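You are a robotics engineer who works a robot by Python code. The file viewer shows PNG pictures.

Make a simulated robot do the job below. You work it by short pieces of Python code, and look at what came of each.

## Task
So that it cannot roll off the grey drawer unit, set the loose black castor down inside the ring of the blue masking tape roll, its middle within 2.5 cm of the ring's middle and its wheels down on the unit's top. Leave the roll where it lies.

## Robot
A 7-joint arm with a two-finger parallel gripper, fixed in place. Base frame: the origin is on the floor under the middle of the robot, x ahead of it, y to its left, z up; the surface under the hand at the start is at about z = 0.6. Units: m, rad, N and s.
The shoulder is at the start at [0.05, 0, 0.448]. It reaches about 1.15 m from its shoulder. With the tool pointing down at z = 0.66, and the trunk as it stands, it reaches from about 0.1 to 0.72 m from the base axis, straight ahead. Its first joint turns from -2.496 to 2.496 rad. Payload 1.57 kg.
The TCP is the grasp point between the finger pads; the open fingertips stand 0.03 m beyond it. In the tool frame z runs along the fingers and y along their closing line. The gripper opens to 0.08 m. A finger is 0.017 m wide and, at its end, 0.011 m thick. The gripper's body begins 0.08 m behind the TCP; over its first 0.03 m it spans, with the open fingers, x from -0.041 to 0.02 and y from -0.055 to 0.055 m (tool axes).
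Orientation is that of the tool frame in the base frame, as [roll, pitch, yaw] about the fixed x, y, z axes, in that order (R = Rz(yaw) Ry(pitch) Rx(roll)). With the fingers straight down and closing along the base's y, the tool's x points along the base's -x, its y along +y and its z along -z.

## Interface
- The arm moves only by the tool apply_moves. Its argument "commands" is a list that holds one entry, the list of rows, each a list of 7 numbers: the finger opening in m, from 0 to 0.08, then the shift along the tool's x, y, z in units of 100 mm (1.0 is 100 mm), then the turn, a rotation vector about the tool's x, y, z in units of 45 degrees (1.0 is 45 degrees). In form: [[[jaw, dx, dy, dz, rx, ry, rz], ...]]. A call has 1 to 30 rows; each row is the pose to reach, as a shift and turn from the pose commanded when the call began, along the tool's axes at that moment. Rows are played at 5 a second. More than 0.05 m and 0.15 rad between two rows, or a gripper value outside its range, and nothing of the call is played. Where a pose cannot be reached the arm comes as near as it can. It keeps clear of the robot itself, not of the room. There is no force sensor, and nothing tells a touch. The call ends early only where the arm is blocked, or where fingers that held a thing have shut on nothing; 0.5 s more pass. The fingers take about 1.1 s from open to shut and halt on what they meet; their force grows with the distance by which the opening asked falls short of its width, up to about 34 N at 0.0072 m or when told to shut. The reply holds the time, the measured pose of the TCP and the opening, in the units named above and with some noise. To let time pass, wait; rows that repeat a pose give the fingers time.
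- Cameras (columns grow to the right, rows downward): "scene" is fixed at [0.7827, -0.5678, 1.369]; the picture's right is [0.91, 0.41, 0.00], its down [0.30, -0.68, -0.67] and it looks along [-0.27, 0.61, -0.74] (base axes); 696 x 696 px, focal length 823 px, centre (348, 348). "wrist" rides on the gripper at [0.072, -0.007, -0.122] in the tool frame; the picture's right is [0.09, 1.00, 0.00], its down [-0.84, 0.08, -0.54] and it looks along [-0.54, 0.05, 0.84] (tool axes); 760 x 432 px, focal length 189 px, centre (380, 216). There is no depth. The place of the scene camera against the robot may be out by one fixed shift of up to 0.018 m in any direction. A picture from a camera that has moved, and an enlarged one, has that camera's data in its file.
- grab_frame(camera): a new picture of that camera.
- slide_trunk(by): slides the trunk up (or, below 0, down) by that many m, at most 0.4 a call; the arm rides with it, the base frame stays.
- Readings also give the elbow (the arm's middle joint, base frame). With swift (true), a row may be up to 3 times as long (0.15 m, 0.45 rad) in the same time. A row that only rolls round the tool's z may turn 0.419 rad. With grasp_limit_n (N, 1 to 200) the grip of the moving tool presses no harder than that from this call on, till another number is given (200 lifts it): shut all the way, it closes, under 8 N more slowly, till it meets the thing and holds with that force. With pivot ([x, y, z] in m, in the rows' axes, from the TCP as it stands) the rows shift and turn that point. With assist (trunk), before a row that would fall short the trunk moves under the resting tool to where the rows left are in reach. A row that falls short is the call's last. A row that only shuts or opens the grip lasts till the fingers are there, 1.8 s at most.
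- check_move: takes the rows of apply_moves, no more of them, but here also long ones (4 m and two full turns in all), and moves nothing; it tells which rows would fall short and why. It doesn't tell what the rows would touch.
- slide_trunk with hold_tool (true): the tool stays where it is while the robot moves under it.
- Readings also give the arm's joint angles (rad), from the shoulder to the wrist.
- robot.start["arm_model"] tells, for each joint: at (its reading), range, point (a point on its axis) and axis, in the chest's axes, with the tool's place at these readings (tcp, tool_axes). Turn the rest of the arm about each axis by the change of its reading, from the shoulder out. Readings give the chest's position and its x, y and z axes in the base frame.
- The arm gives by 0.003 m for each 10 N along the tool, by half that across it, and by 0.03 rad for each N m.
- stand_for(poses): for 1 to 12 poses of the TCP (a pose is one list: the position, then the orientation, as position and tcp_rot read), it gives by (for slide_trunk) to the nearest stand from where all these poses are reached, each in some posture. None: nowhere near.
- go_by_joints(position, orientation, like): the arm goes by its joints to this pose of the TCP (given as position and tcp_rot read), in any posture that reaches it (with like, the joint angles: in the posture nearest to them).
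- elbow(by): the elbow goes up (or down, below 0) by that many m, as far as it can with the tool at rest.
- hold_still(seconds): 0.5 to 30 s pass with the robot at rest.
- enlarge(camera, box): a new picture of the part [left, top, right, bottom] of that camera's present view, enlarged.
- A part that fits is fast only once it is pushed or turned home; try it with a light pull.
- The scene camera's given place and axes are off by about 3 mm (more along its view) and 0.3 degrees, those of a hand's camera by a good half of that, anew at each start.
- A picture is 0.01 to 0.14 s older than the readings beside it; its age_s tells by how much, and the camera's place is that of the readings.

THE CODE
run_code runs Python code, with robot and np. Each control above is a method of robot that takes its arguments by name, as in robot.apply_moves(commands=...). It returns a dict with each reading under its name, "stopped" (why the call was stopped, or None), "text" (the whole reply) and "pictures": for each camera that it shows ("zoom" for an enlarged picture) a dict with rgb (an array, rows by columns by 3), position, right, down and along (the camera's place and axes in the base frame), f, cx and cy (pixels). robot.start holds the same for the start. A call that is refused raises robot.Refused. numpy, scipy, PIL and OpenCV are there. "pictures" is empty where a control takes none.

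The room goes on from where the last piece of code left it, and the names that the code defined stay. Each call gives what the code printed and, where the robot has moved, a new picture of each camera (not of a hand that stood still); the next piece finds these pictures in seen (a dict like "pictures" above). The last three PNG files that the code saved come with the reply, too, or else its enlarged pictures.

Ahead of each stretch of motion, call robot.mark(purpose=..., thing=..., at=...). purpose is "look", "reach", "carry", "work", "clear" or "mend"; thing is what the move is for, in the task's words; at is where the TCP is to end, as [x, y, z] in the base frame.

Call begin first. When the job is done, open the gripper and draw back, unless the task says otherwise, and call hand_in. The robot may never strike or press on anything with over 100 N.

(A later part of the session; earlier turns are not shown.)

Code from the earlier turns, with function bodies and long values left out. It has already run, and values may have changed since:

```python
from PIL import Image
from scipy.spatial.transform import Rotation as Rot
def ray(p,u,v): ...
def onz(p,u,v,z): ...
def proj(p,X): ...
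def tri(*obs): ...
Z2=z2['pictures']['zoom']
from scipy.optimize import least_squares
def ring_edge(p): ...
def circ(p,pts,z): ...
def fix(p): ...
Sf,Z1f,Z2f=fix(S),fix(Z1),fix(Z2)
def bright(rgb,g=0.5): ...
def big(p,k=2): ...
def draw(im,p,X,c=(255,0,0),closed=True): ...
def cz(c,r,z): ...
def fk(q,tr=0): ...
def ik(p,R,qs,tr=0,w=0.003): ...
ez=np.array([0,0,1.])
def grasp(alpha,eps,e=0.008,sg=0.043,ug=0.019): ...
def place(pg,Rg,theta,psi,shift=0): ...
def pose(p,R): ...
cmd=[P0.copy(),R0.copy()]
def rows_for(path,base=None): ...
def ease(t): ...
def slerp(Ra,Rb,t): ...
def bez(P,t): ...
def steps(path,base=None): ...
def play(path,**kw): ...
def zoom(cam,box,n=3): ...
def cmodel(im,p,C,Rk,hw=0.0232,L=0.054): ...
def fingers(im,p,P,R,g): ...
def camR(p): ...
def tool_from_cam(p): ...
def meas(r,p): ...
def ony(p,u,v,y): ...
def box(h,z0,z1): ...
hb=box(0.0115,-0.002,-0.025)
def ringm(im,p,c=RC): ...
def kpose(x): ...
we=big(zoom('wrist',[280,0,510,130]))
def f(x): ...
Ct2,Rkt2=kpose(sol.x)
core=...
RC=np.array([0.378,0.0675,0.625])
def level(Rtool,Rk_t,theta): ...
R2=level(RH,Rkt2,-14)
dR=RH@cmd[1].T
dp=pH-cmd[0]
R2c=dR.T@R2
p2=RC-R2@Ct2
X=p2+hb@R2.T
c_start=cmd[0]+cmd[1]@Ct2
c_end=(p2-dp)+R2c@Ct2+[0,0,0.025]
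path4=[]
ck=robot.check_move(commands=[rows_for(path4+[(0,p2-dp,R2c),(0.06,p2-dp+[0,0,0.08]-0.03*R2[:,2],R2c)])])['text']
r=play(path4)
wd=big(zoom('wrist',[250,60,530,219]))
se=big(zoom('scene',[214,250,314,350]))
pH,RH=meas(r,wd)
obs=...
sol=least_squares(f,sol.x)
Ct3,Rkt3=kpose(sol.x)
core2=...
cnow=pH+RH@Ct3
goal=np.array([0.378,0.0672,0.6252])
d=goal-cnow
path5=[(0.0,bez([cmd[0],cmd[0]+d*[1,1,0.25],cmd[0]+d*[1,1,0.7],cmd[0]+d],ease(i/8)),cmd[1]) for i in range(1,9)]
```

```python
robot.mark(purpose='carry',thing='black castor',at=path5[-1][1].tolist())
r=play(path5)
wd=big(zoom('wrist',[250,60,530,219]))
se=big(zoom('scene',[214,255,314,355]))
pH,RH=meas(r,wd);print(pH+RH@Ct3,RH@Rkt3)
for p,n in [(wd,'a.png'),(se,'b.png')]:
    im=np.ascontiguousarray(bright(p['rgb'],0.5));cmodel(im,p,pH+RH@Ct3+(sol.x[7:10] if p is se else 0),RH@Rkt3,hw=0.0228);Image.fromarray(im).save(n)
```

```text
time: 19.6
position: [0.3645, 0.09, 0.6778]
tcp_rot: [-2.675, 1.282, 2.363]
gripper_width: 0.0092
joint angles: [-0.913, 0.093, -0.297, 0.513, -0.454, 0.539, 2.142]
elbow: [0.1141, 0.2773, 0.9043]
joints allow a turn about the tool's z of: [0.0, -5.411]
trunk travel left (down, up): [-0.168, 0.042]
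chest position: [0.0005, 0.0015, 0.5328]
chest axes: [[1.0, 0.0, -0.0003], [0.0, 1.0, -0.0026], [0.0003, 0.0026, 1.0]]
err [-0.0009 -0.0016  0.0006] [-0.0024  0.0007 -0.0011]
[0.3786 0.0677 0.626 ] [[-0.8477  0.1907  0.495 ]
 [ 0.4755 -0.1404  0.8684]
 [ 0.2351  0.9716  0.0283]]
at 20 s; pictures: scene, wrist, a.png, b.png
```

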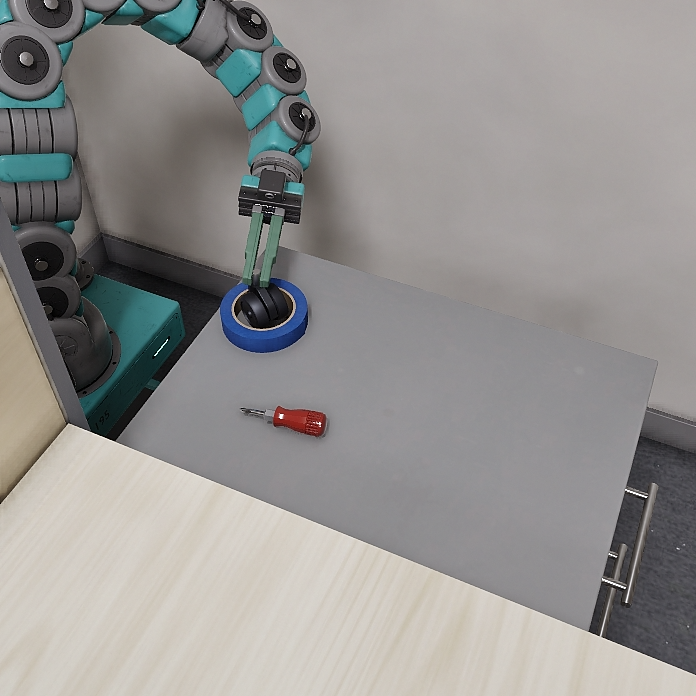

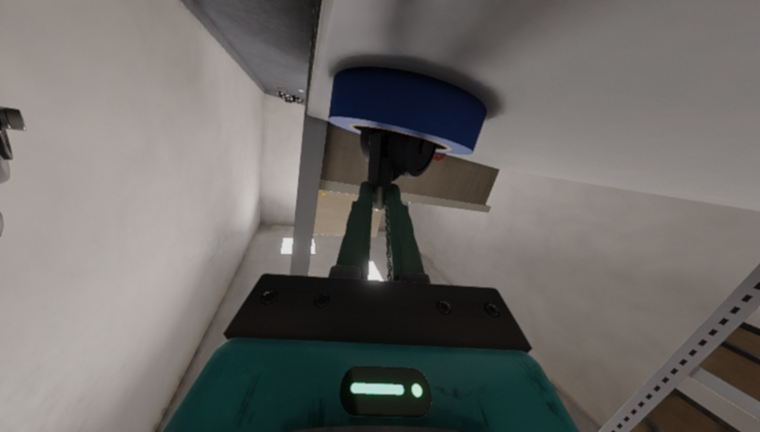

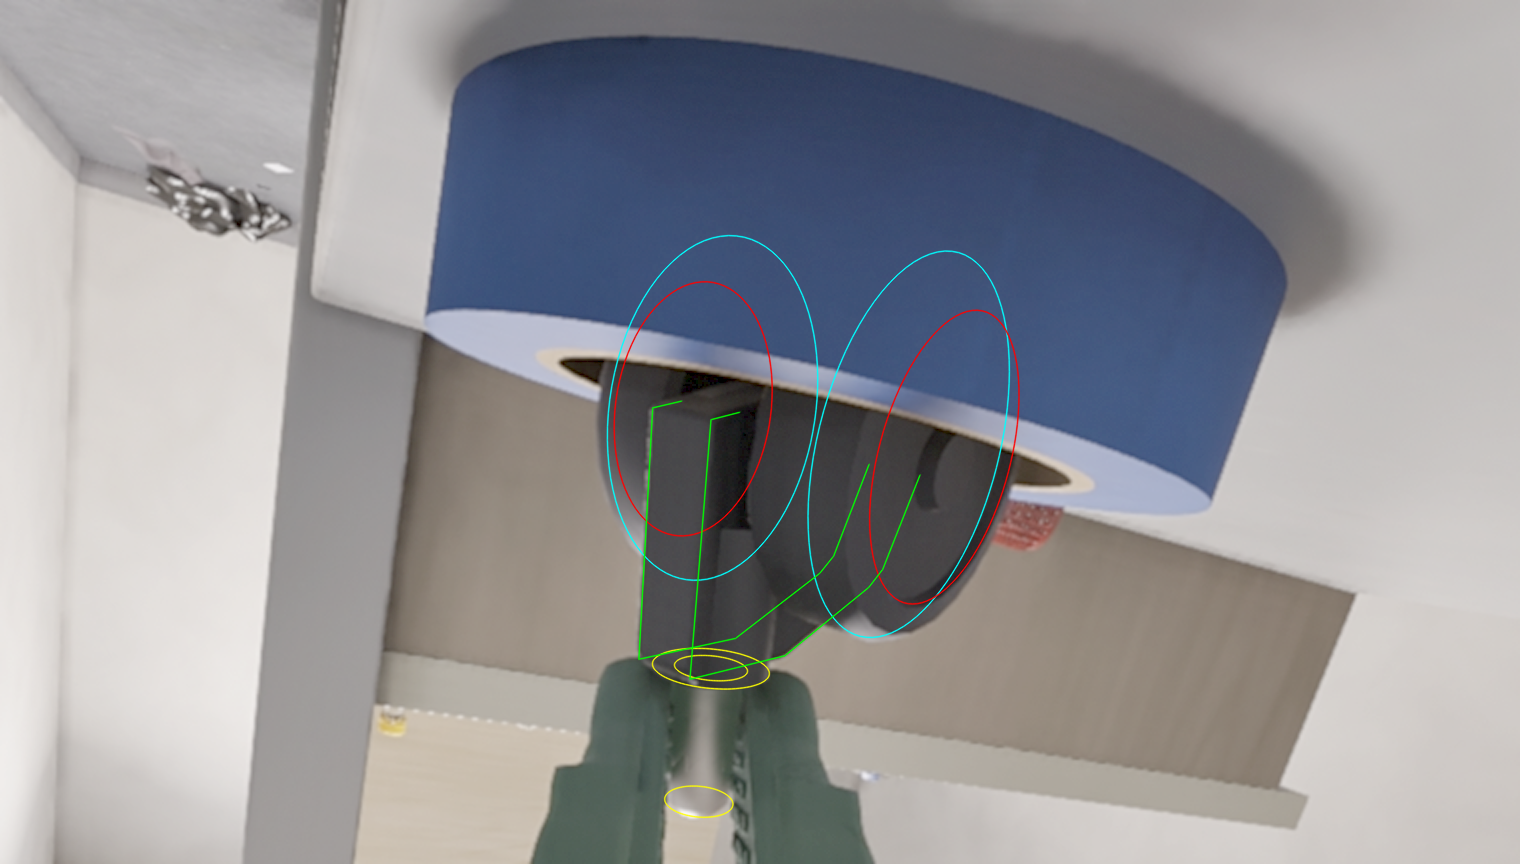

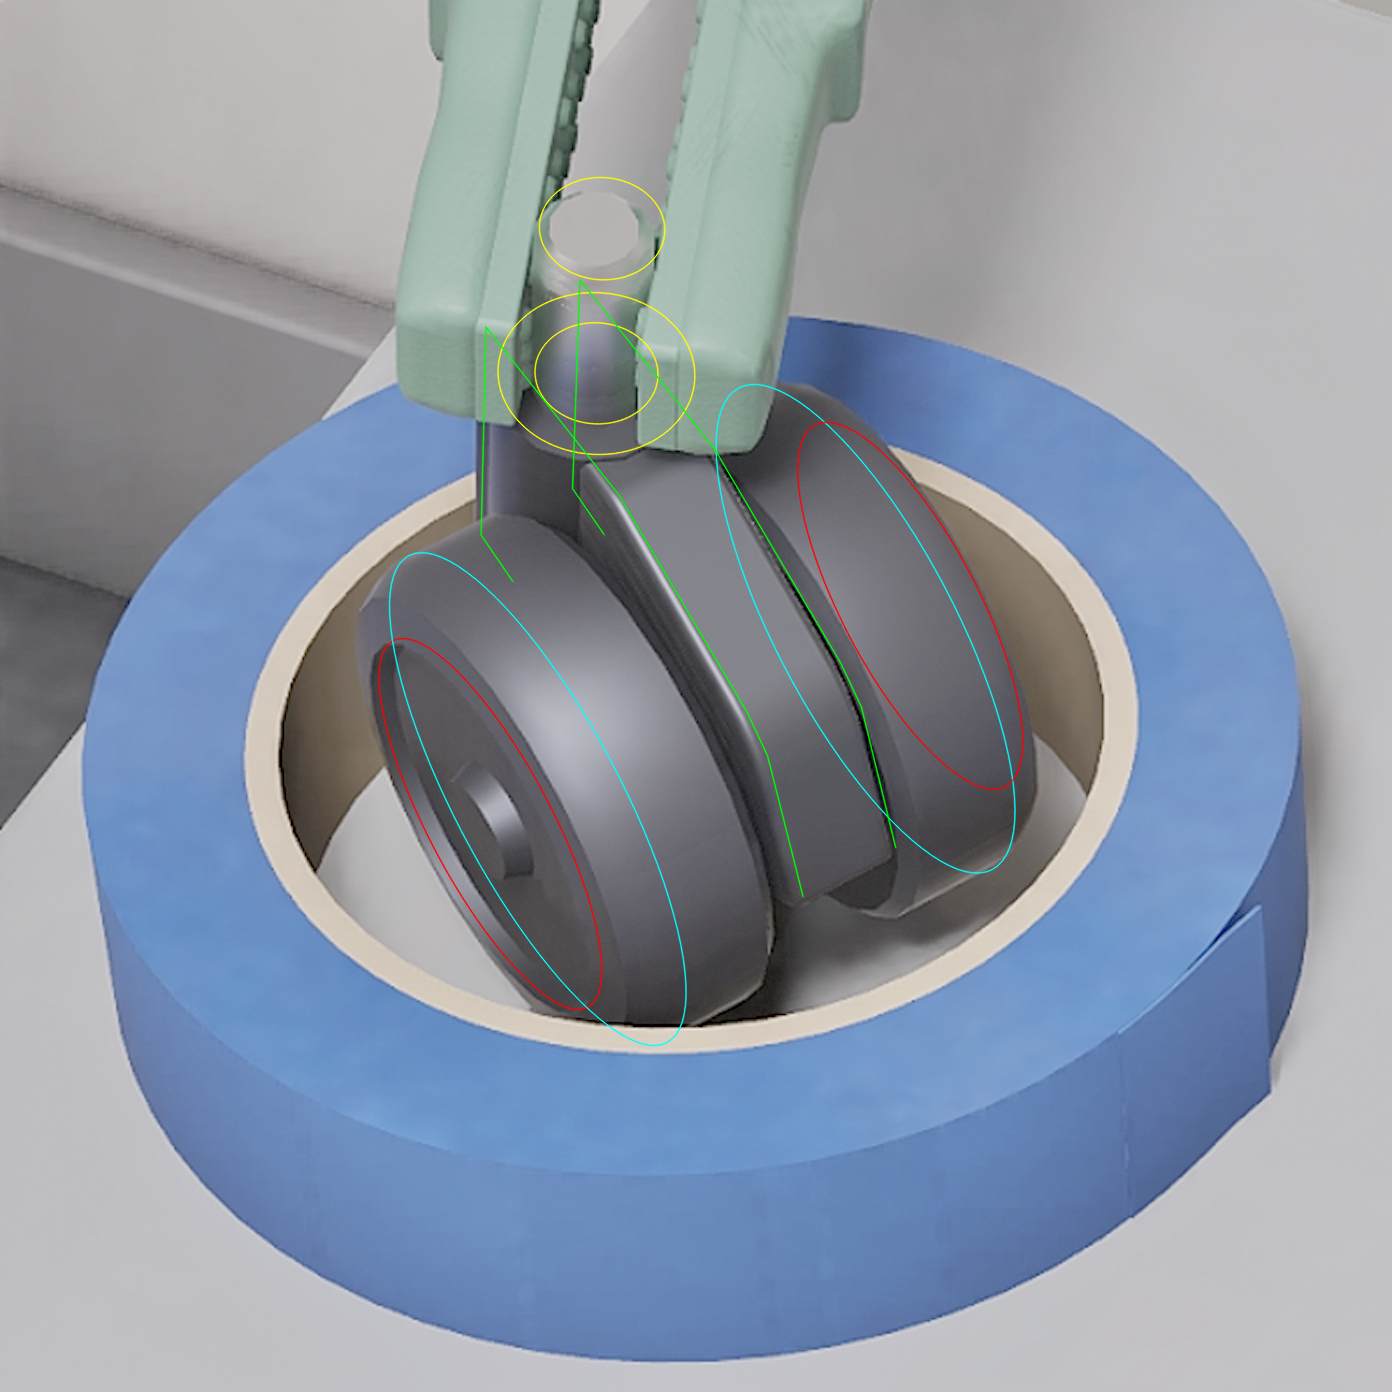

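```python
pr=cmd[0]+[0,0,-0.0006]
robot.mark(purpose='clear',thing='black castor',at=pr.tolist())
r=play([(j,pr,cmd[1]) for j in (0.014,0.02,0.027,0.034,0.042,0.05)])
se=big(zoom('scene',[204,245,324,365]))
Image.fromarray(bright(se['rgb'],0.6)).save('b.png')
wd=big(zoom('wrist',[250,60,530,219]))
Image.fromarray(bright(wd['rgb'],0.5)).save('a.png')
```

```text
time: 21.9
position: [0.364, 0.0913, 0.6765]
tcp_rot: [-2.687, 1.279, 2.35]
gripper_width: 0.0497
joint angles: [-0.911, 0.091, -0.298, 0.515, -0.45, 0.538, 2.142]
elbow: [0.1136, 0.2763, 0.905]
joints allow a turn about the tool's z of: [0.0, -5.411]
trunk travel left (down, up): [-0.168, 0.042]
chest position: [0.0004, 0.0015, 0.5328]
chest axes: [[1.0, 0.0, -0.0002], [0.0, 1.0, -0.0026], [0.0002, 0.0026, 1.0]]
err [-0.0014 -0.0003 -0.0001] [ 0.0021  0.0004 -0.0026]
at 22 s; pictures: scene, wrist, b.png, a.png
```

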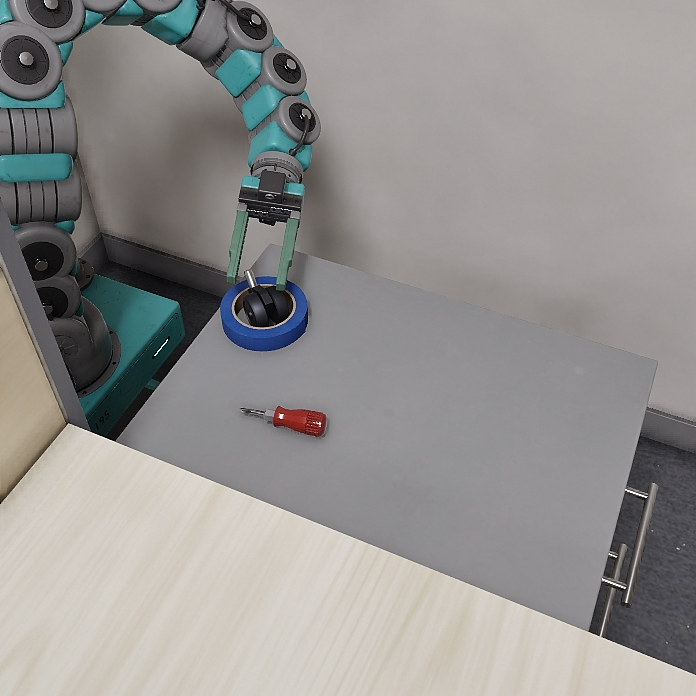

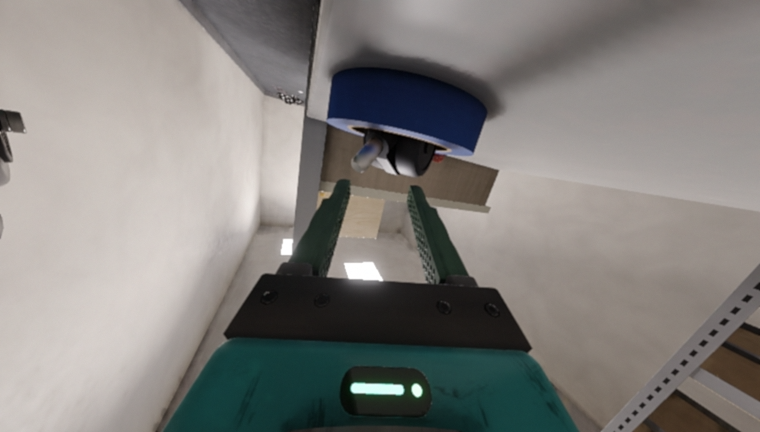

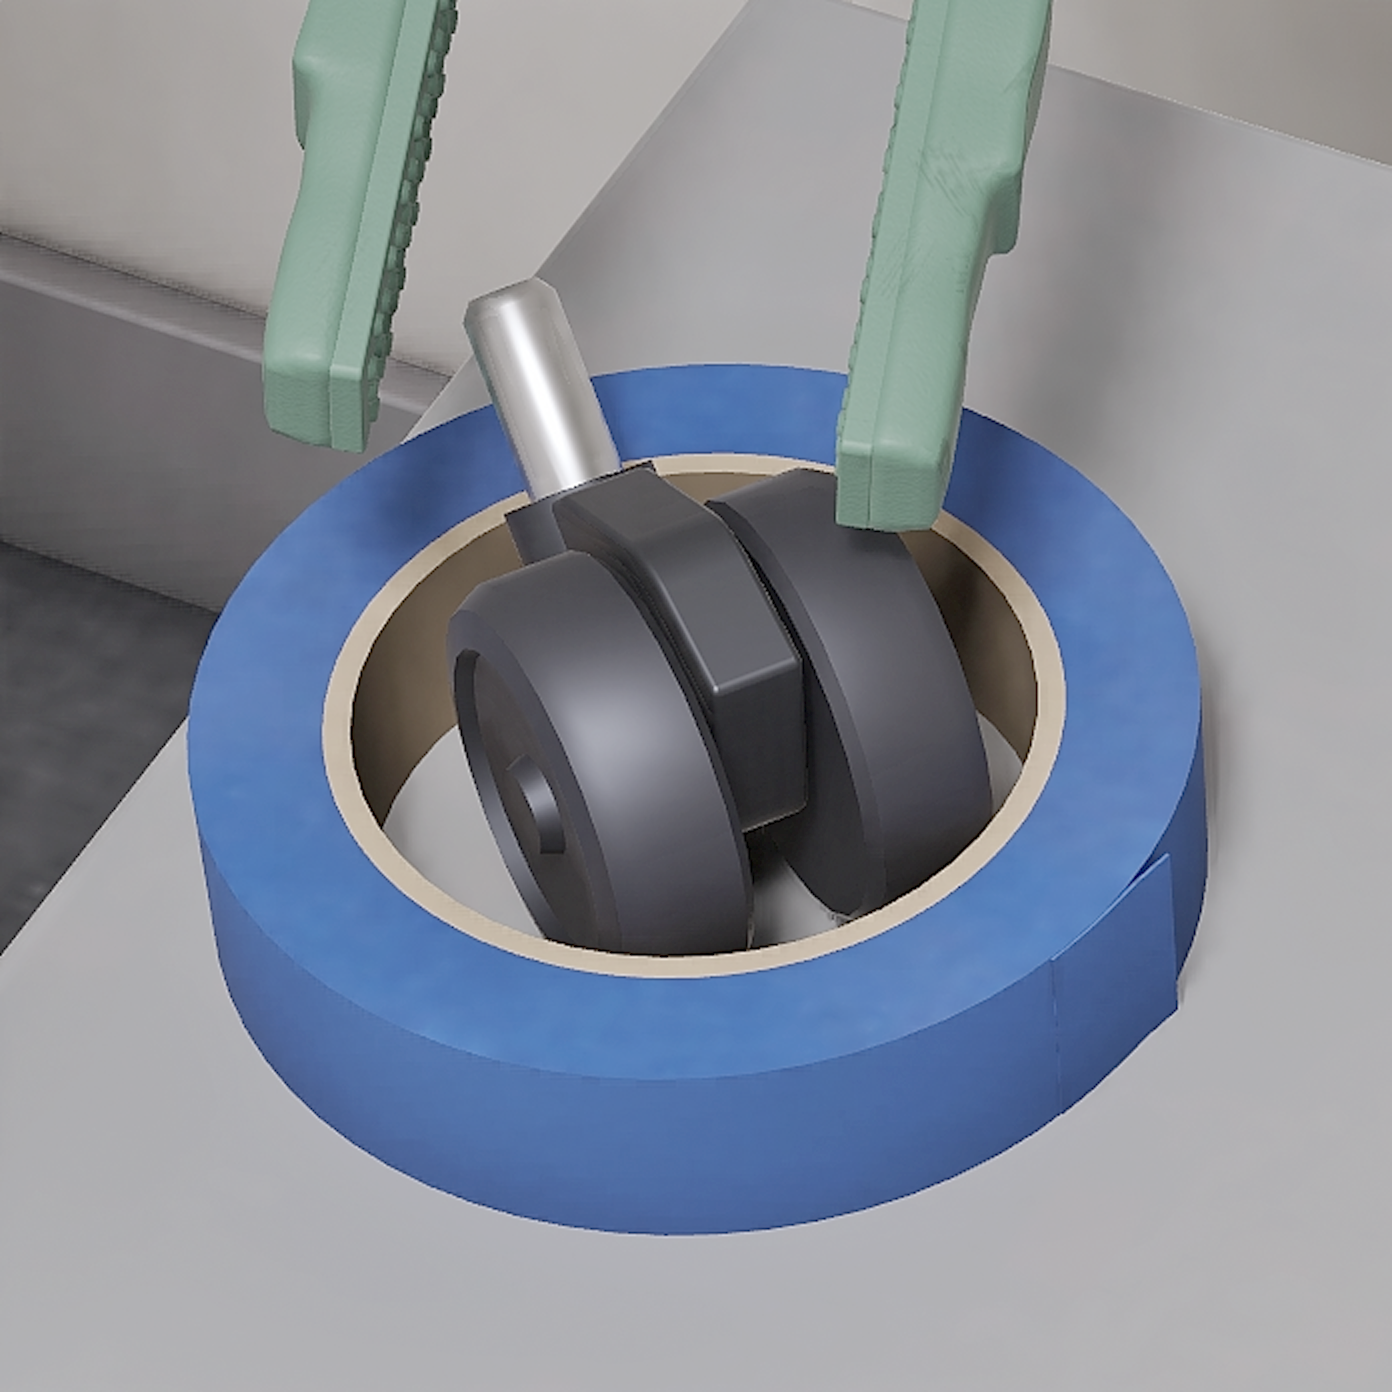

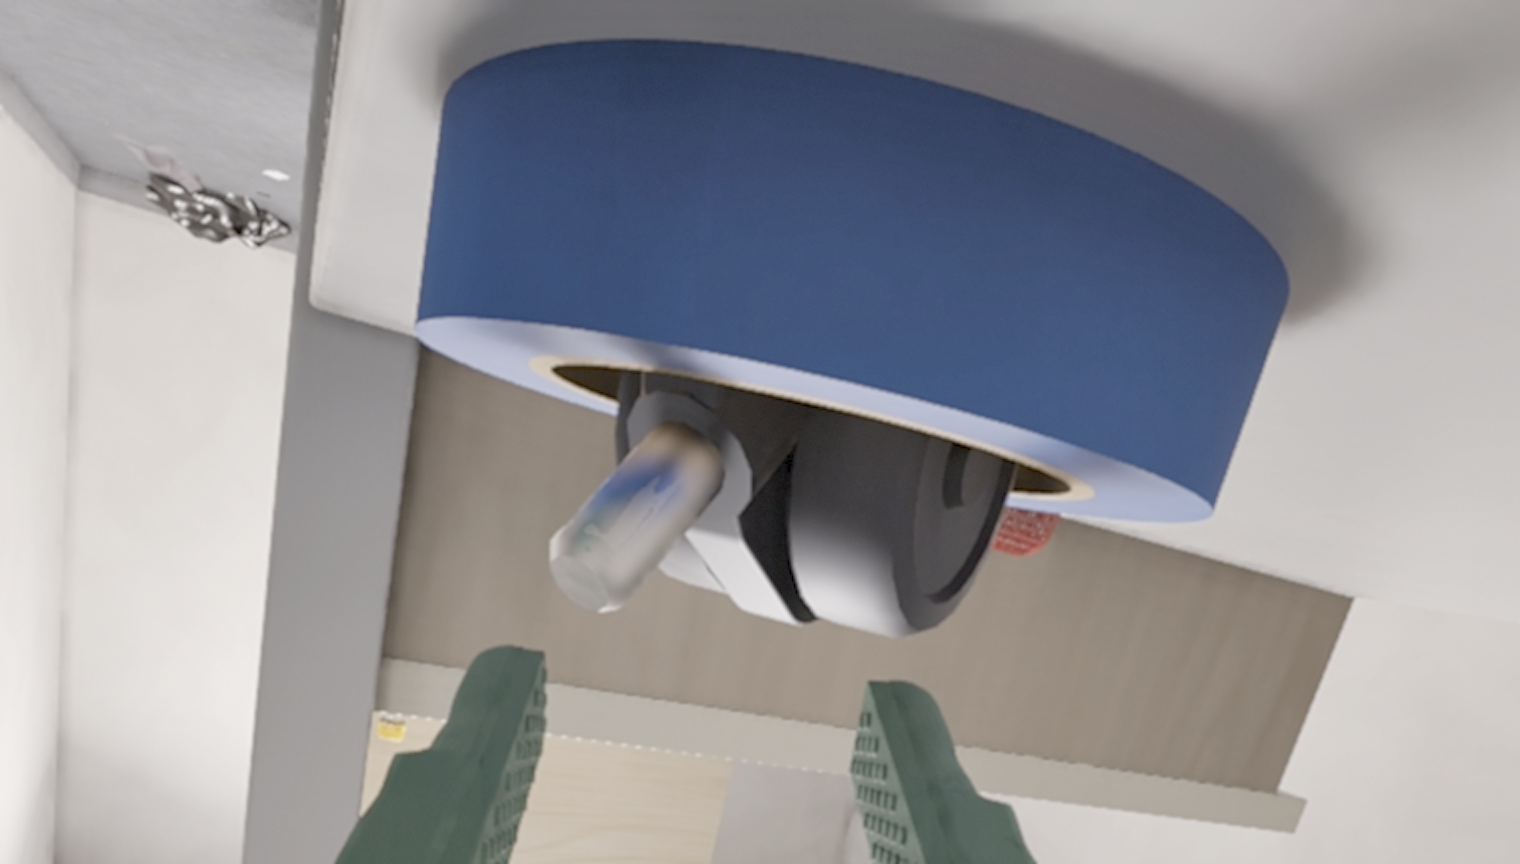

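```python
pe=cmd[0]+[0.0,0.02,0.11]
path6=[(min(0.08,0.05+0.006*i),bez([cmd[0],cmd[0]+[0,0,0.06],pe],ease(i/8)),cmd[1]) for i in range(1,9)]
ck=robot.check_move(commands=[rows_for(path6)])['text'];print(ck)
assert ck.startswith('every')
wd_rel,se_rel=wd,se
robot.mark(purpose='clear',thing='black castor',at=pe.tolist())
r=play(path6)
se=big(zoom('scene',[204,245,324,365]))
Image.fromarray(bright(se['rgb'],0.6)).save('b.png')
sq=dict(se,position=se['position']-sol.x[7:10])
ob=[(wd_rel,[0,0,0.0228],(973,462)),(wd_rel,[0.0188,0.054,0],(584,577)),(sq,[0,0,-0.0228],(524,808)),(sq,[-0.0243,0.0059,-0.0055],(714,694)),(sq,[-0.0243,0.0059,0.0055],(802,660)),(sq,[0.0188,0.054,0],(503,289))]
def kw(x):
    f_=np.array([np.cos(x[3]),np.sin(x[3]),0]);t=x[4]
    u=np.cos(t)*f_-np.sin(t)*ez;s=np.sin(t)*f_+np.cos(t)*ez
    return x[:3],Rot.from_rotvec(f_*x[5]).as_matrix()@np.stack([u,s,np.cross(u,s)],1)
s2=least_squares(lambda x:np.concatenate([proj(p,kw(x)[0]+kw(x)[1]@np.array(X))[0]-uv for p,X,uv in ob]),[0.38,0.065,0.625,2.5,0.8,0])
print(s2.x[:3],np.degrees(s2.x[3:]),s2.fun)
cF,RF=kw(s2.x);print('hood corner',cF+RF@[0.0295,-0.0043,0])
coreF=[(322,735),(345,640),(410,557),(480,514),(720,454),(800,458),(990,548),(1050,625),(1067,695),(1040,795),(950,895),(820,960),(660,978),(520,953),(400,880),(340,800)]
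rc=circ(sq,coreF,0.6245);print(rc,np.linalg.norm(rc[0][:2]-cF[:2]))
im=np.ascontiguousarray(bright(se['rgb'],0.6));cmodel(im,sq,cF,RF,hw=0.0228);Image.fromarray(im).save('b.png')
```

```text
every row is in reach
time: 24.9
position: [0.3652, 0.1116, 0.7865]
tcp_rot: [-2.681, 1.277, 2.358]
gripper_width: 0.0798
joint angles: [-1.012, 0.063, -0.124, 0.445, -0.766, 0.675, 2.046]
elbow: [0.1245, 0.226, 0.9768]
joints allow a turn about the tool's z of: [0.0, -5.061]
trunk travel left (down, up): [-0.168, 0.042]
chest position: [0.0004, 0.0014, 0.5333]
chest axes: [[1.0, 0.0, -0.0002], [0.0, 1.0, -0.0024], [0.0002, 0.0024, 1.0]]
err [-0.0002 -0.     -0.0001] [ 0.0023  0.003  -0.0003]
[0.3807 0.0674 0.623 ] [143.1394  44.4021   0.1052] [-2.654  -4.1031 -0.098   3.4246  4.8659  1.6923 -4.2483 -1.4124  0.1538
 -2.3092  1.437   2.4832]
hood corner [0.3663 0.0782 0.5993]
(array([0.3772, 0.0691, 0.0408]), np.float64(0.0003462282311983698)) 0.003898023177814907
at 25 s; pictures: scene, wrist, b.png
```

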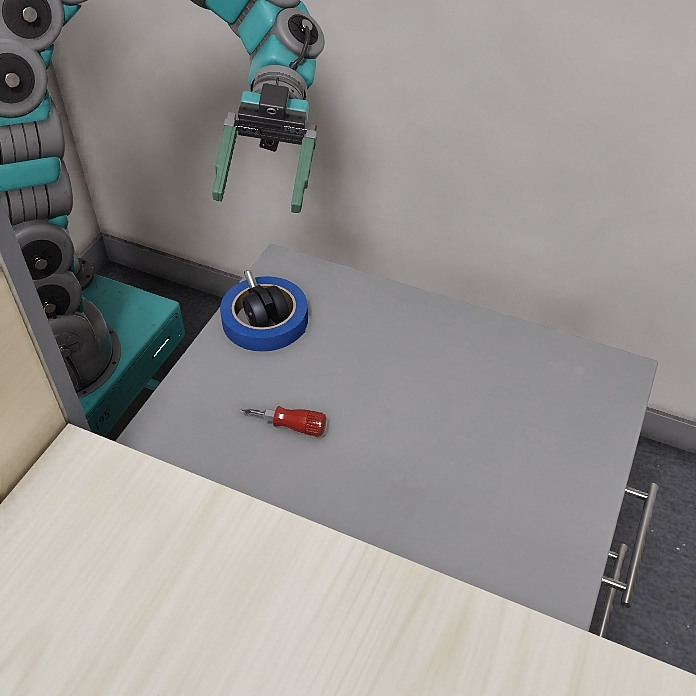

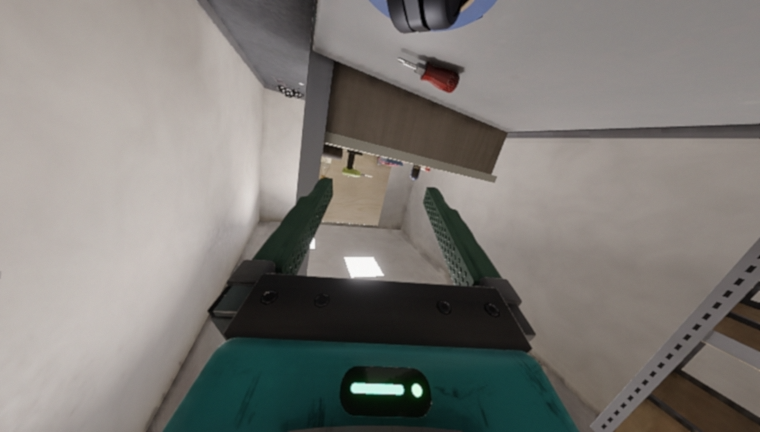

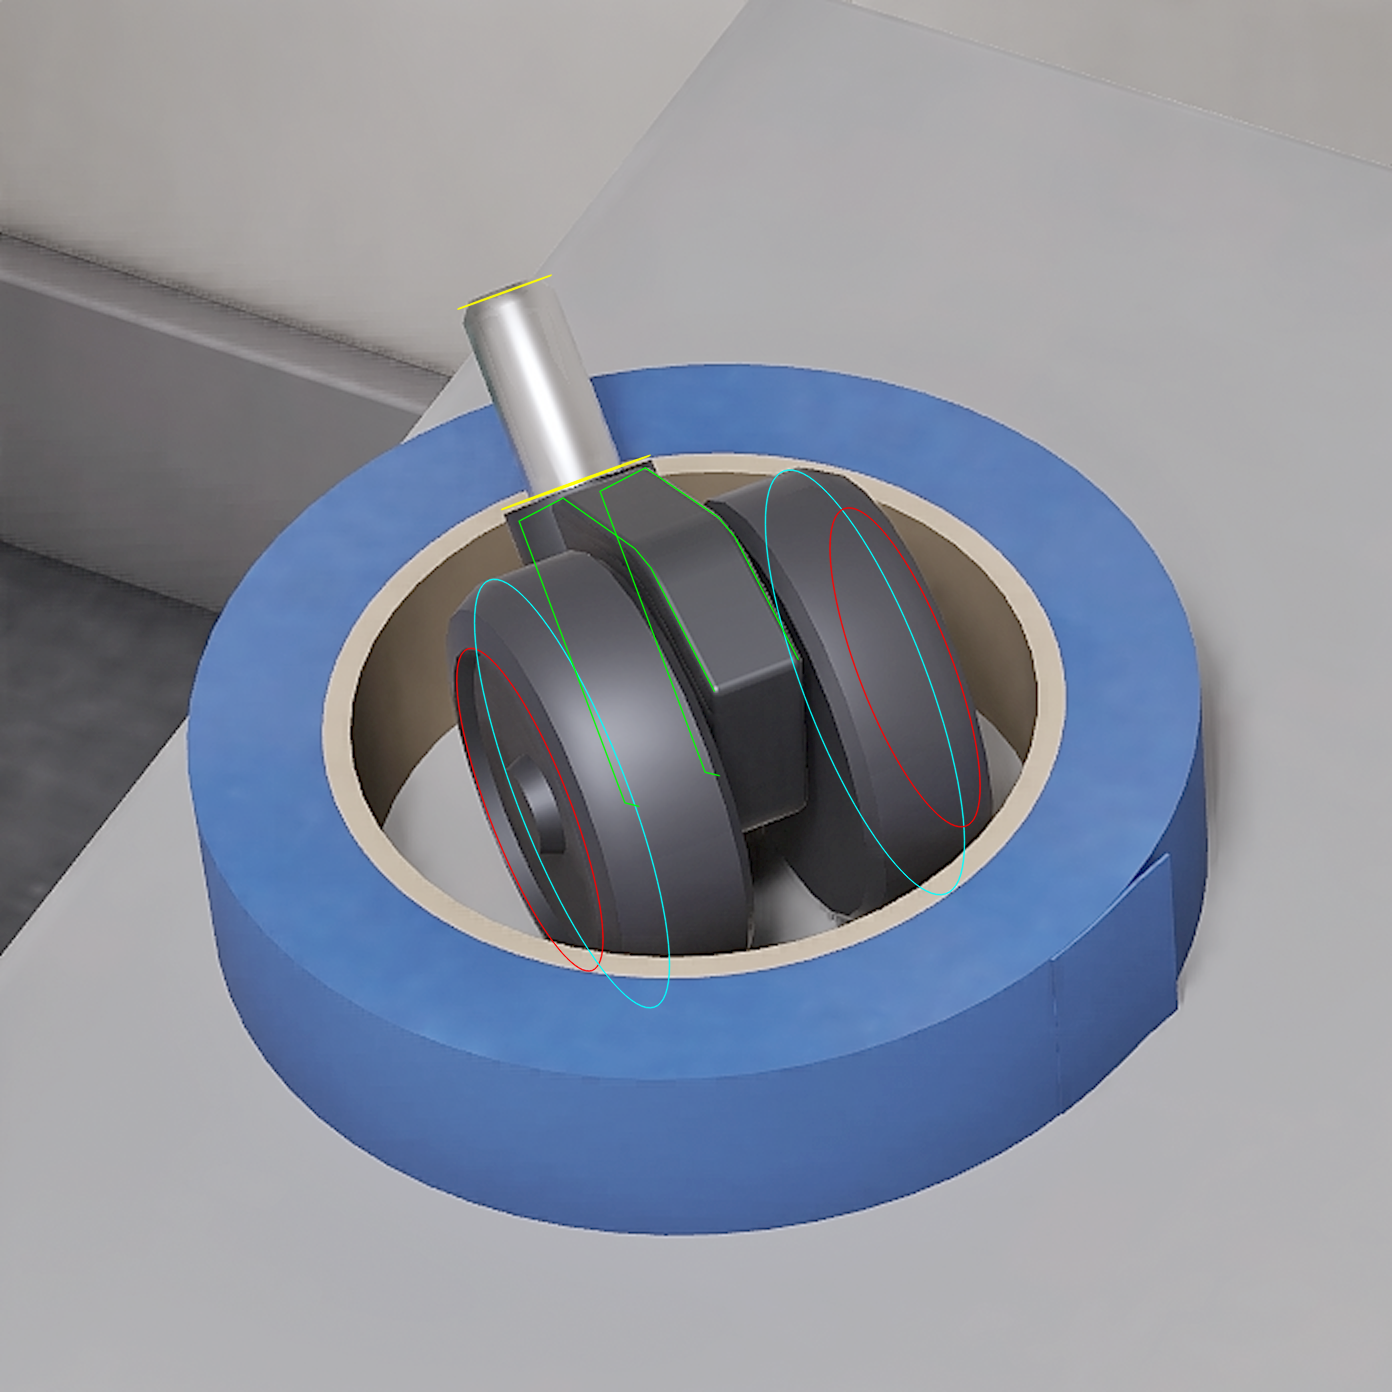

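Request:
hand_in()

```text
Handed in.
```

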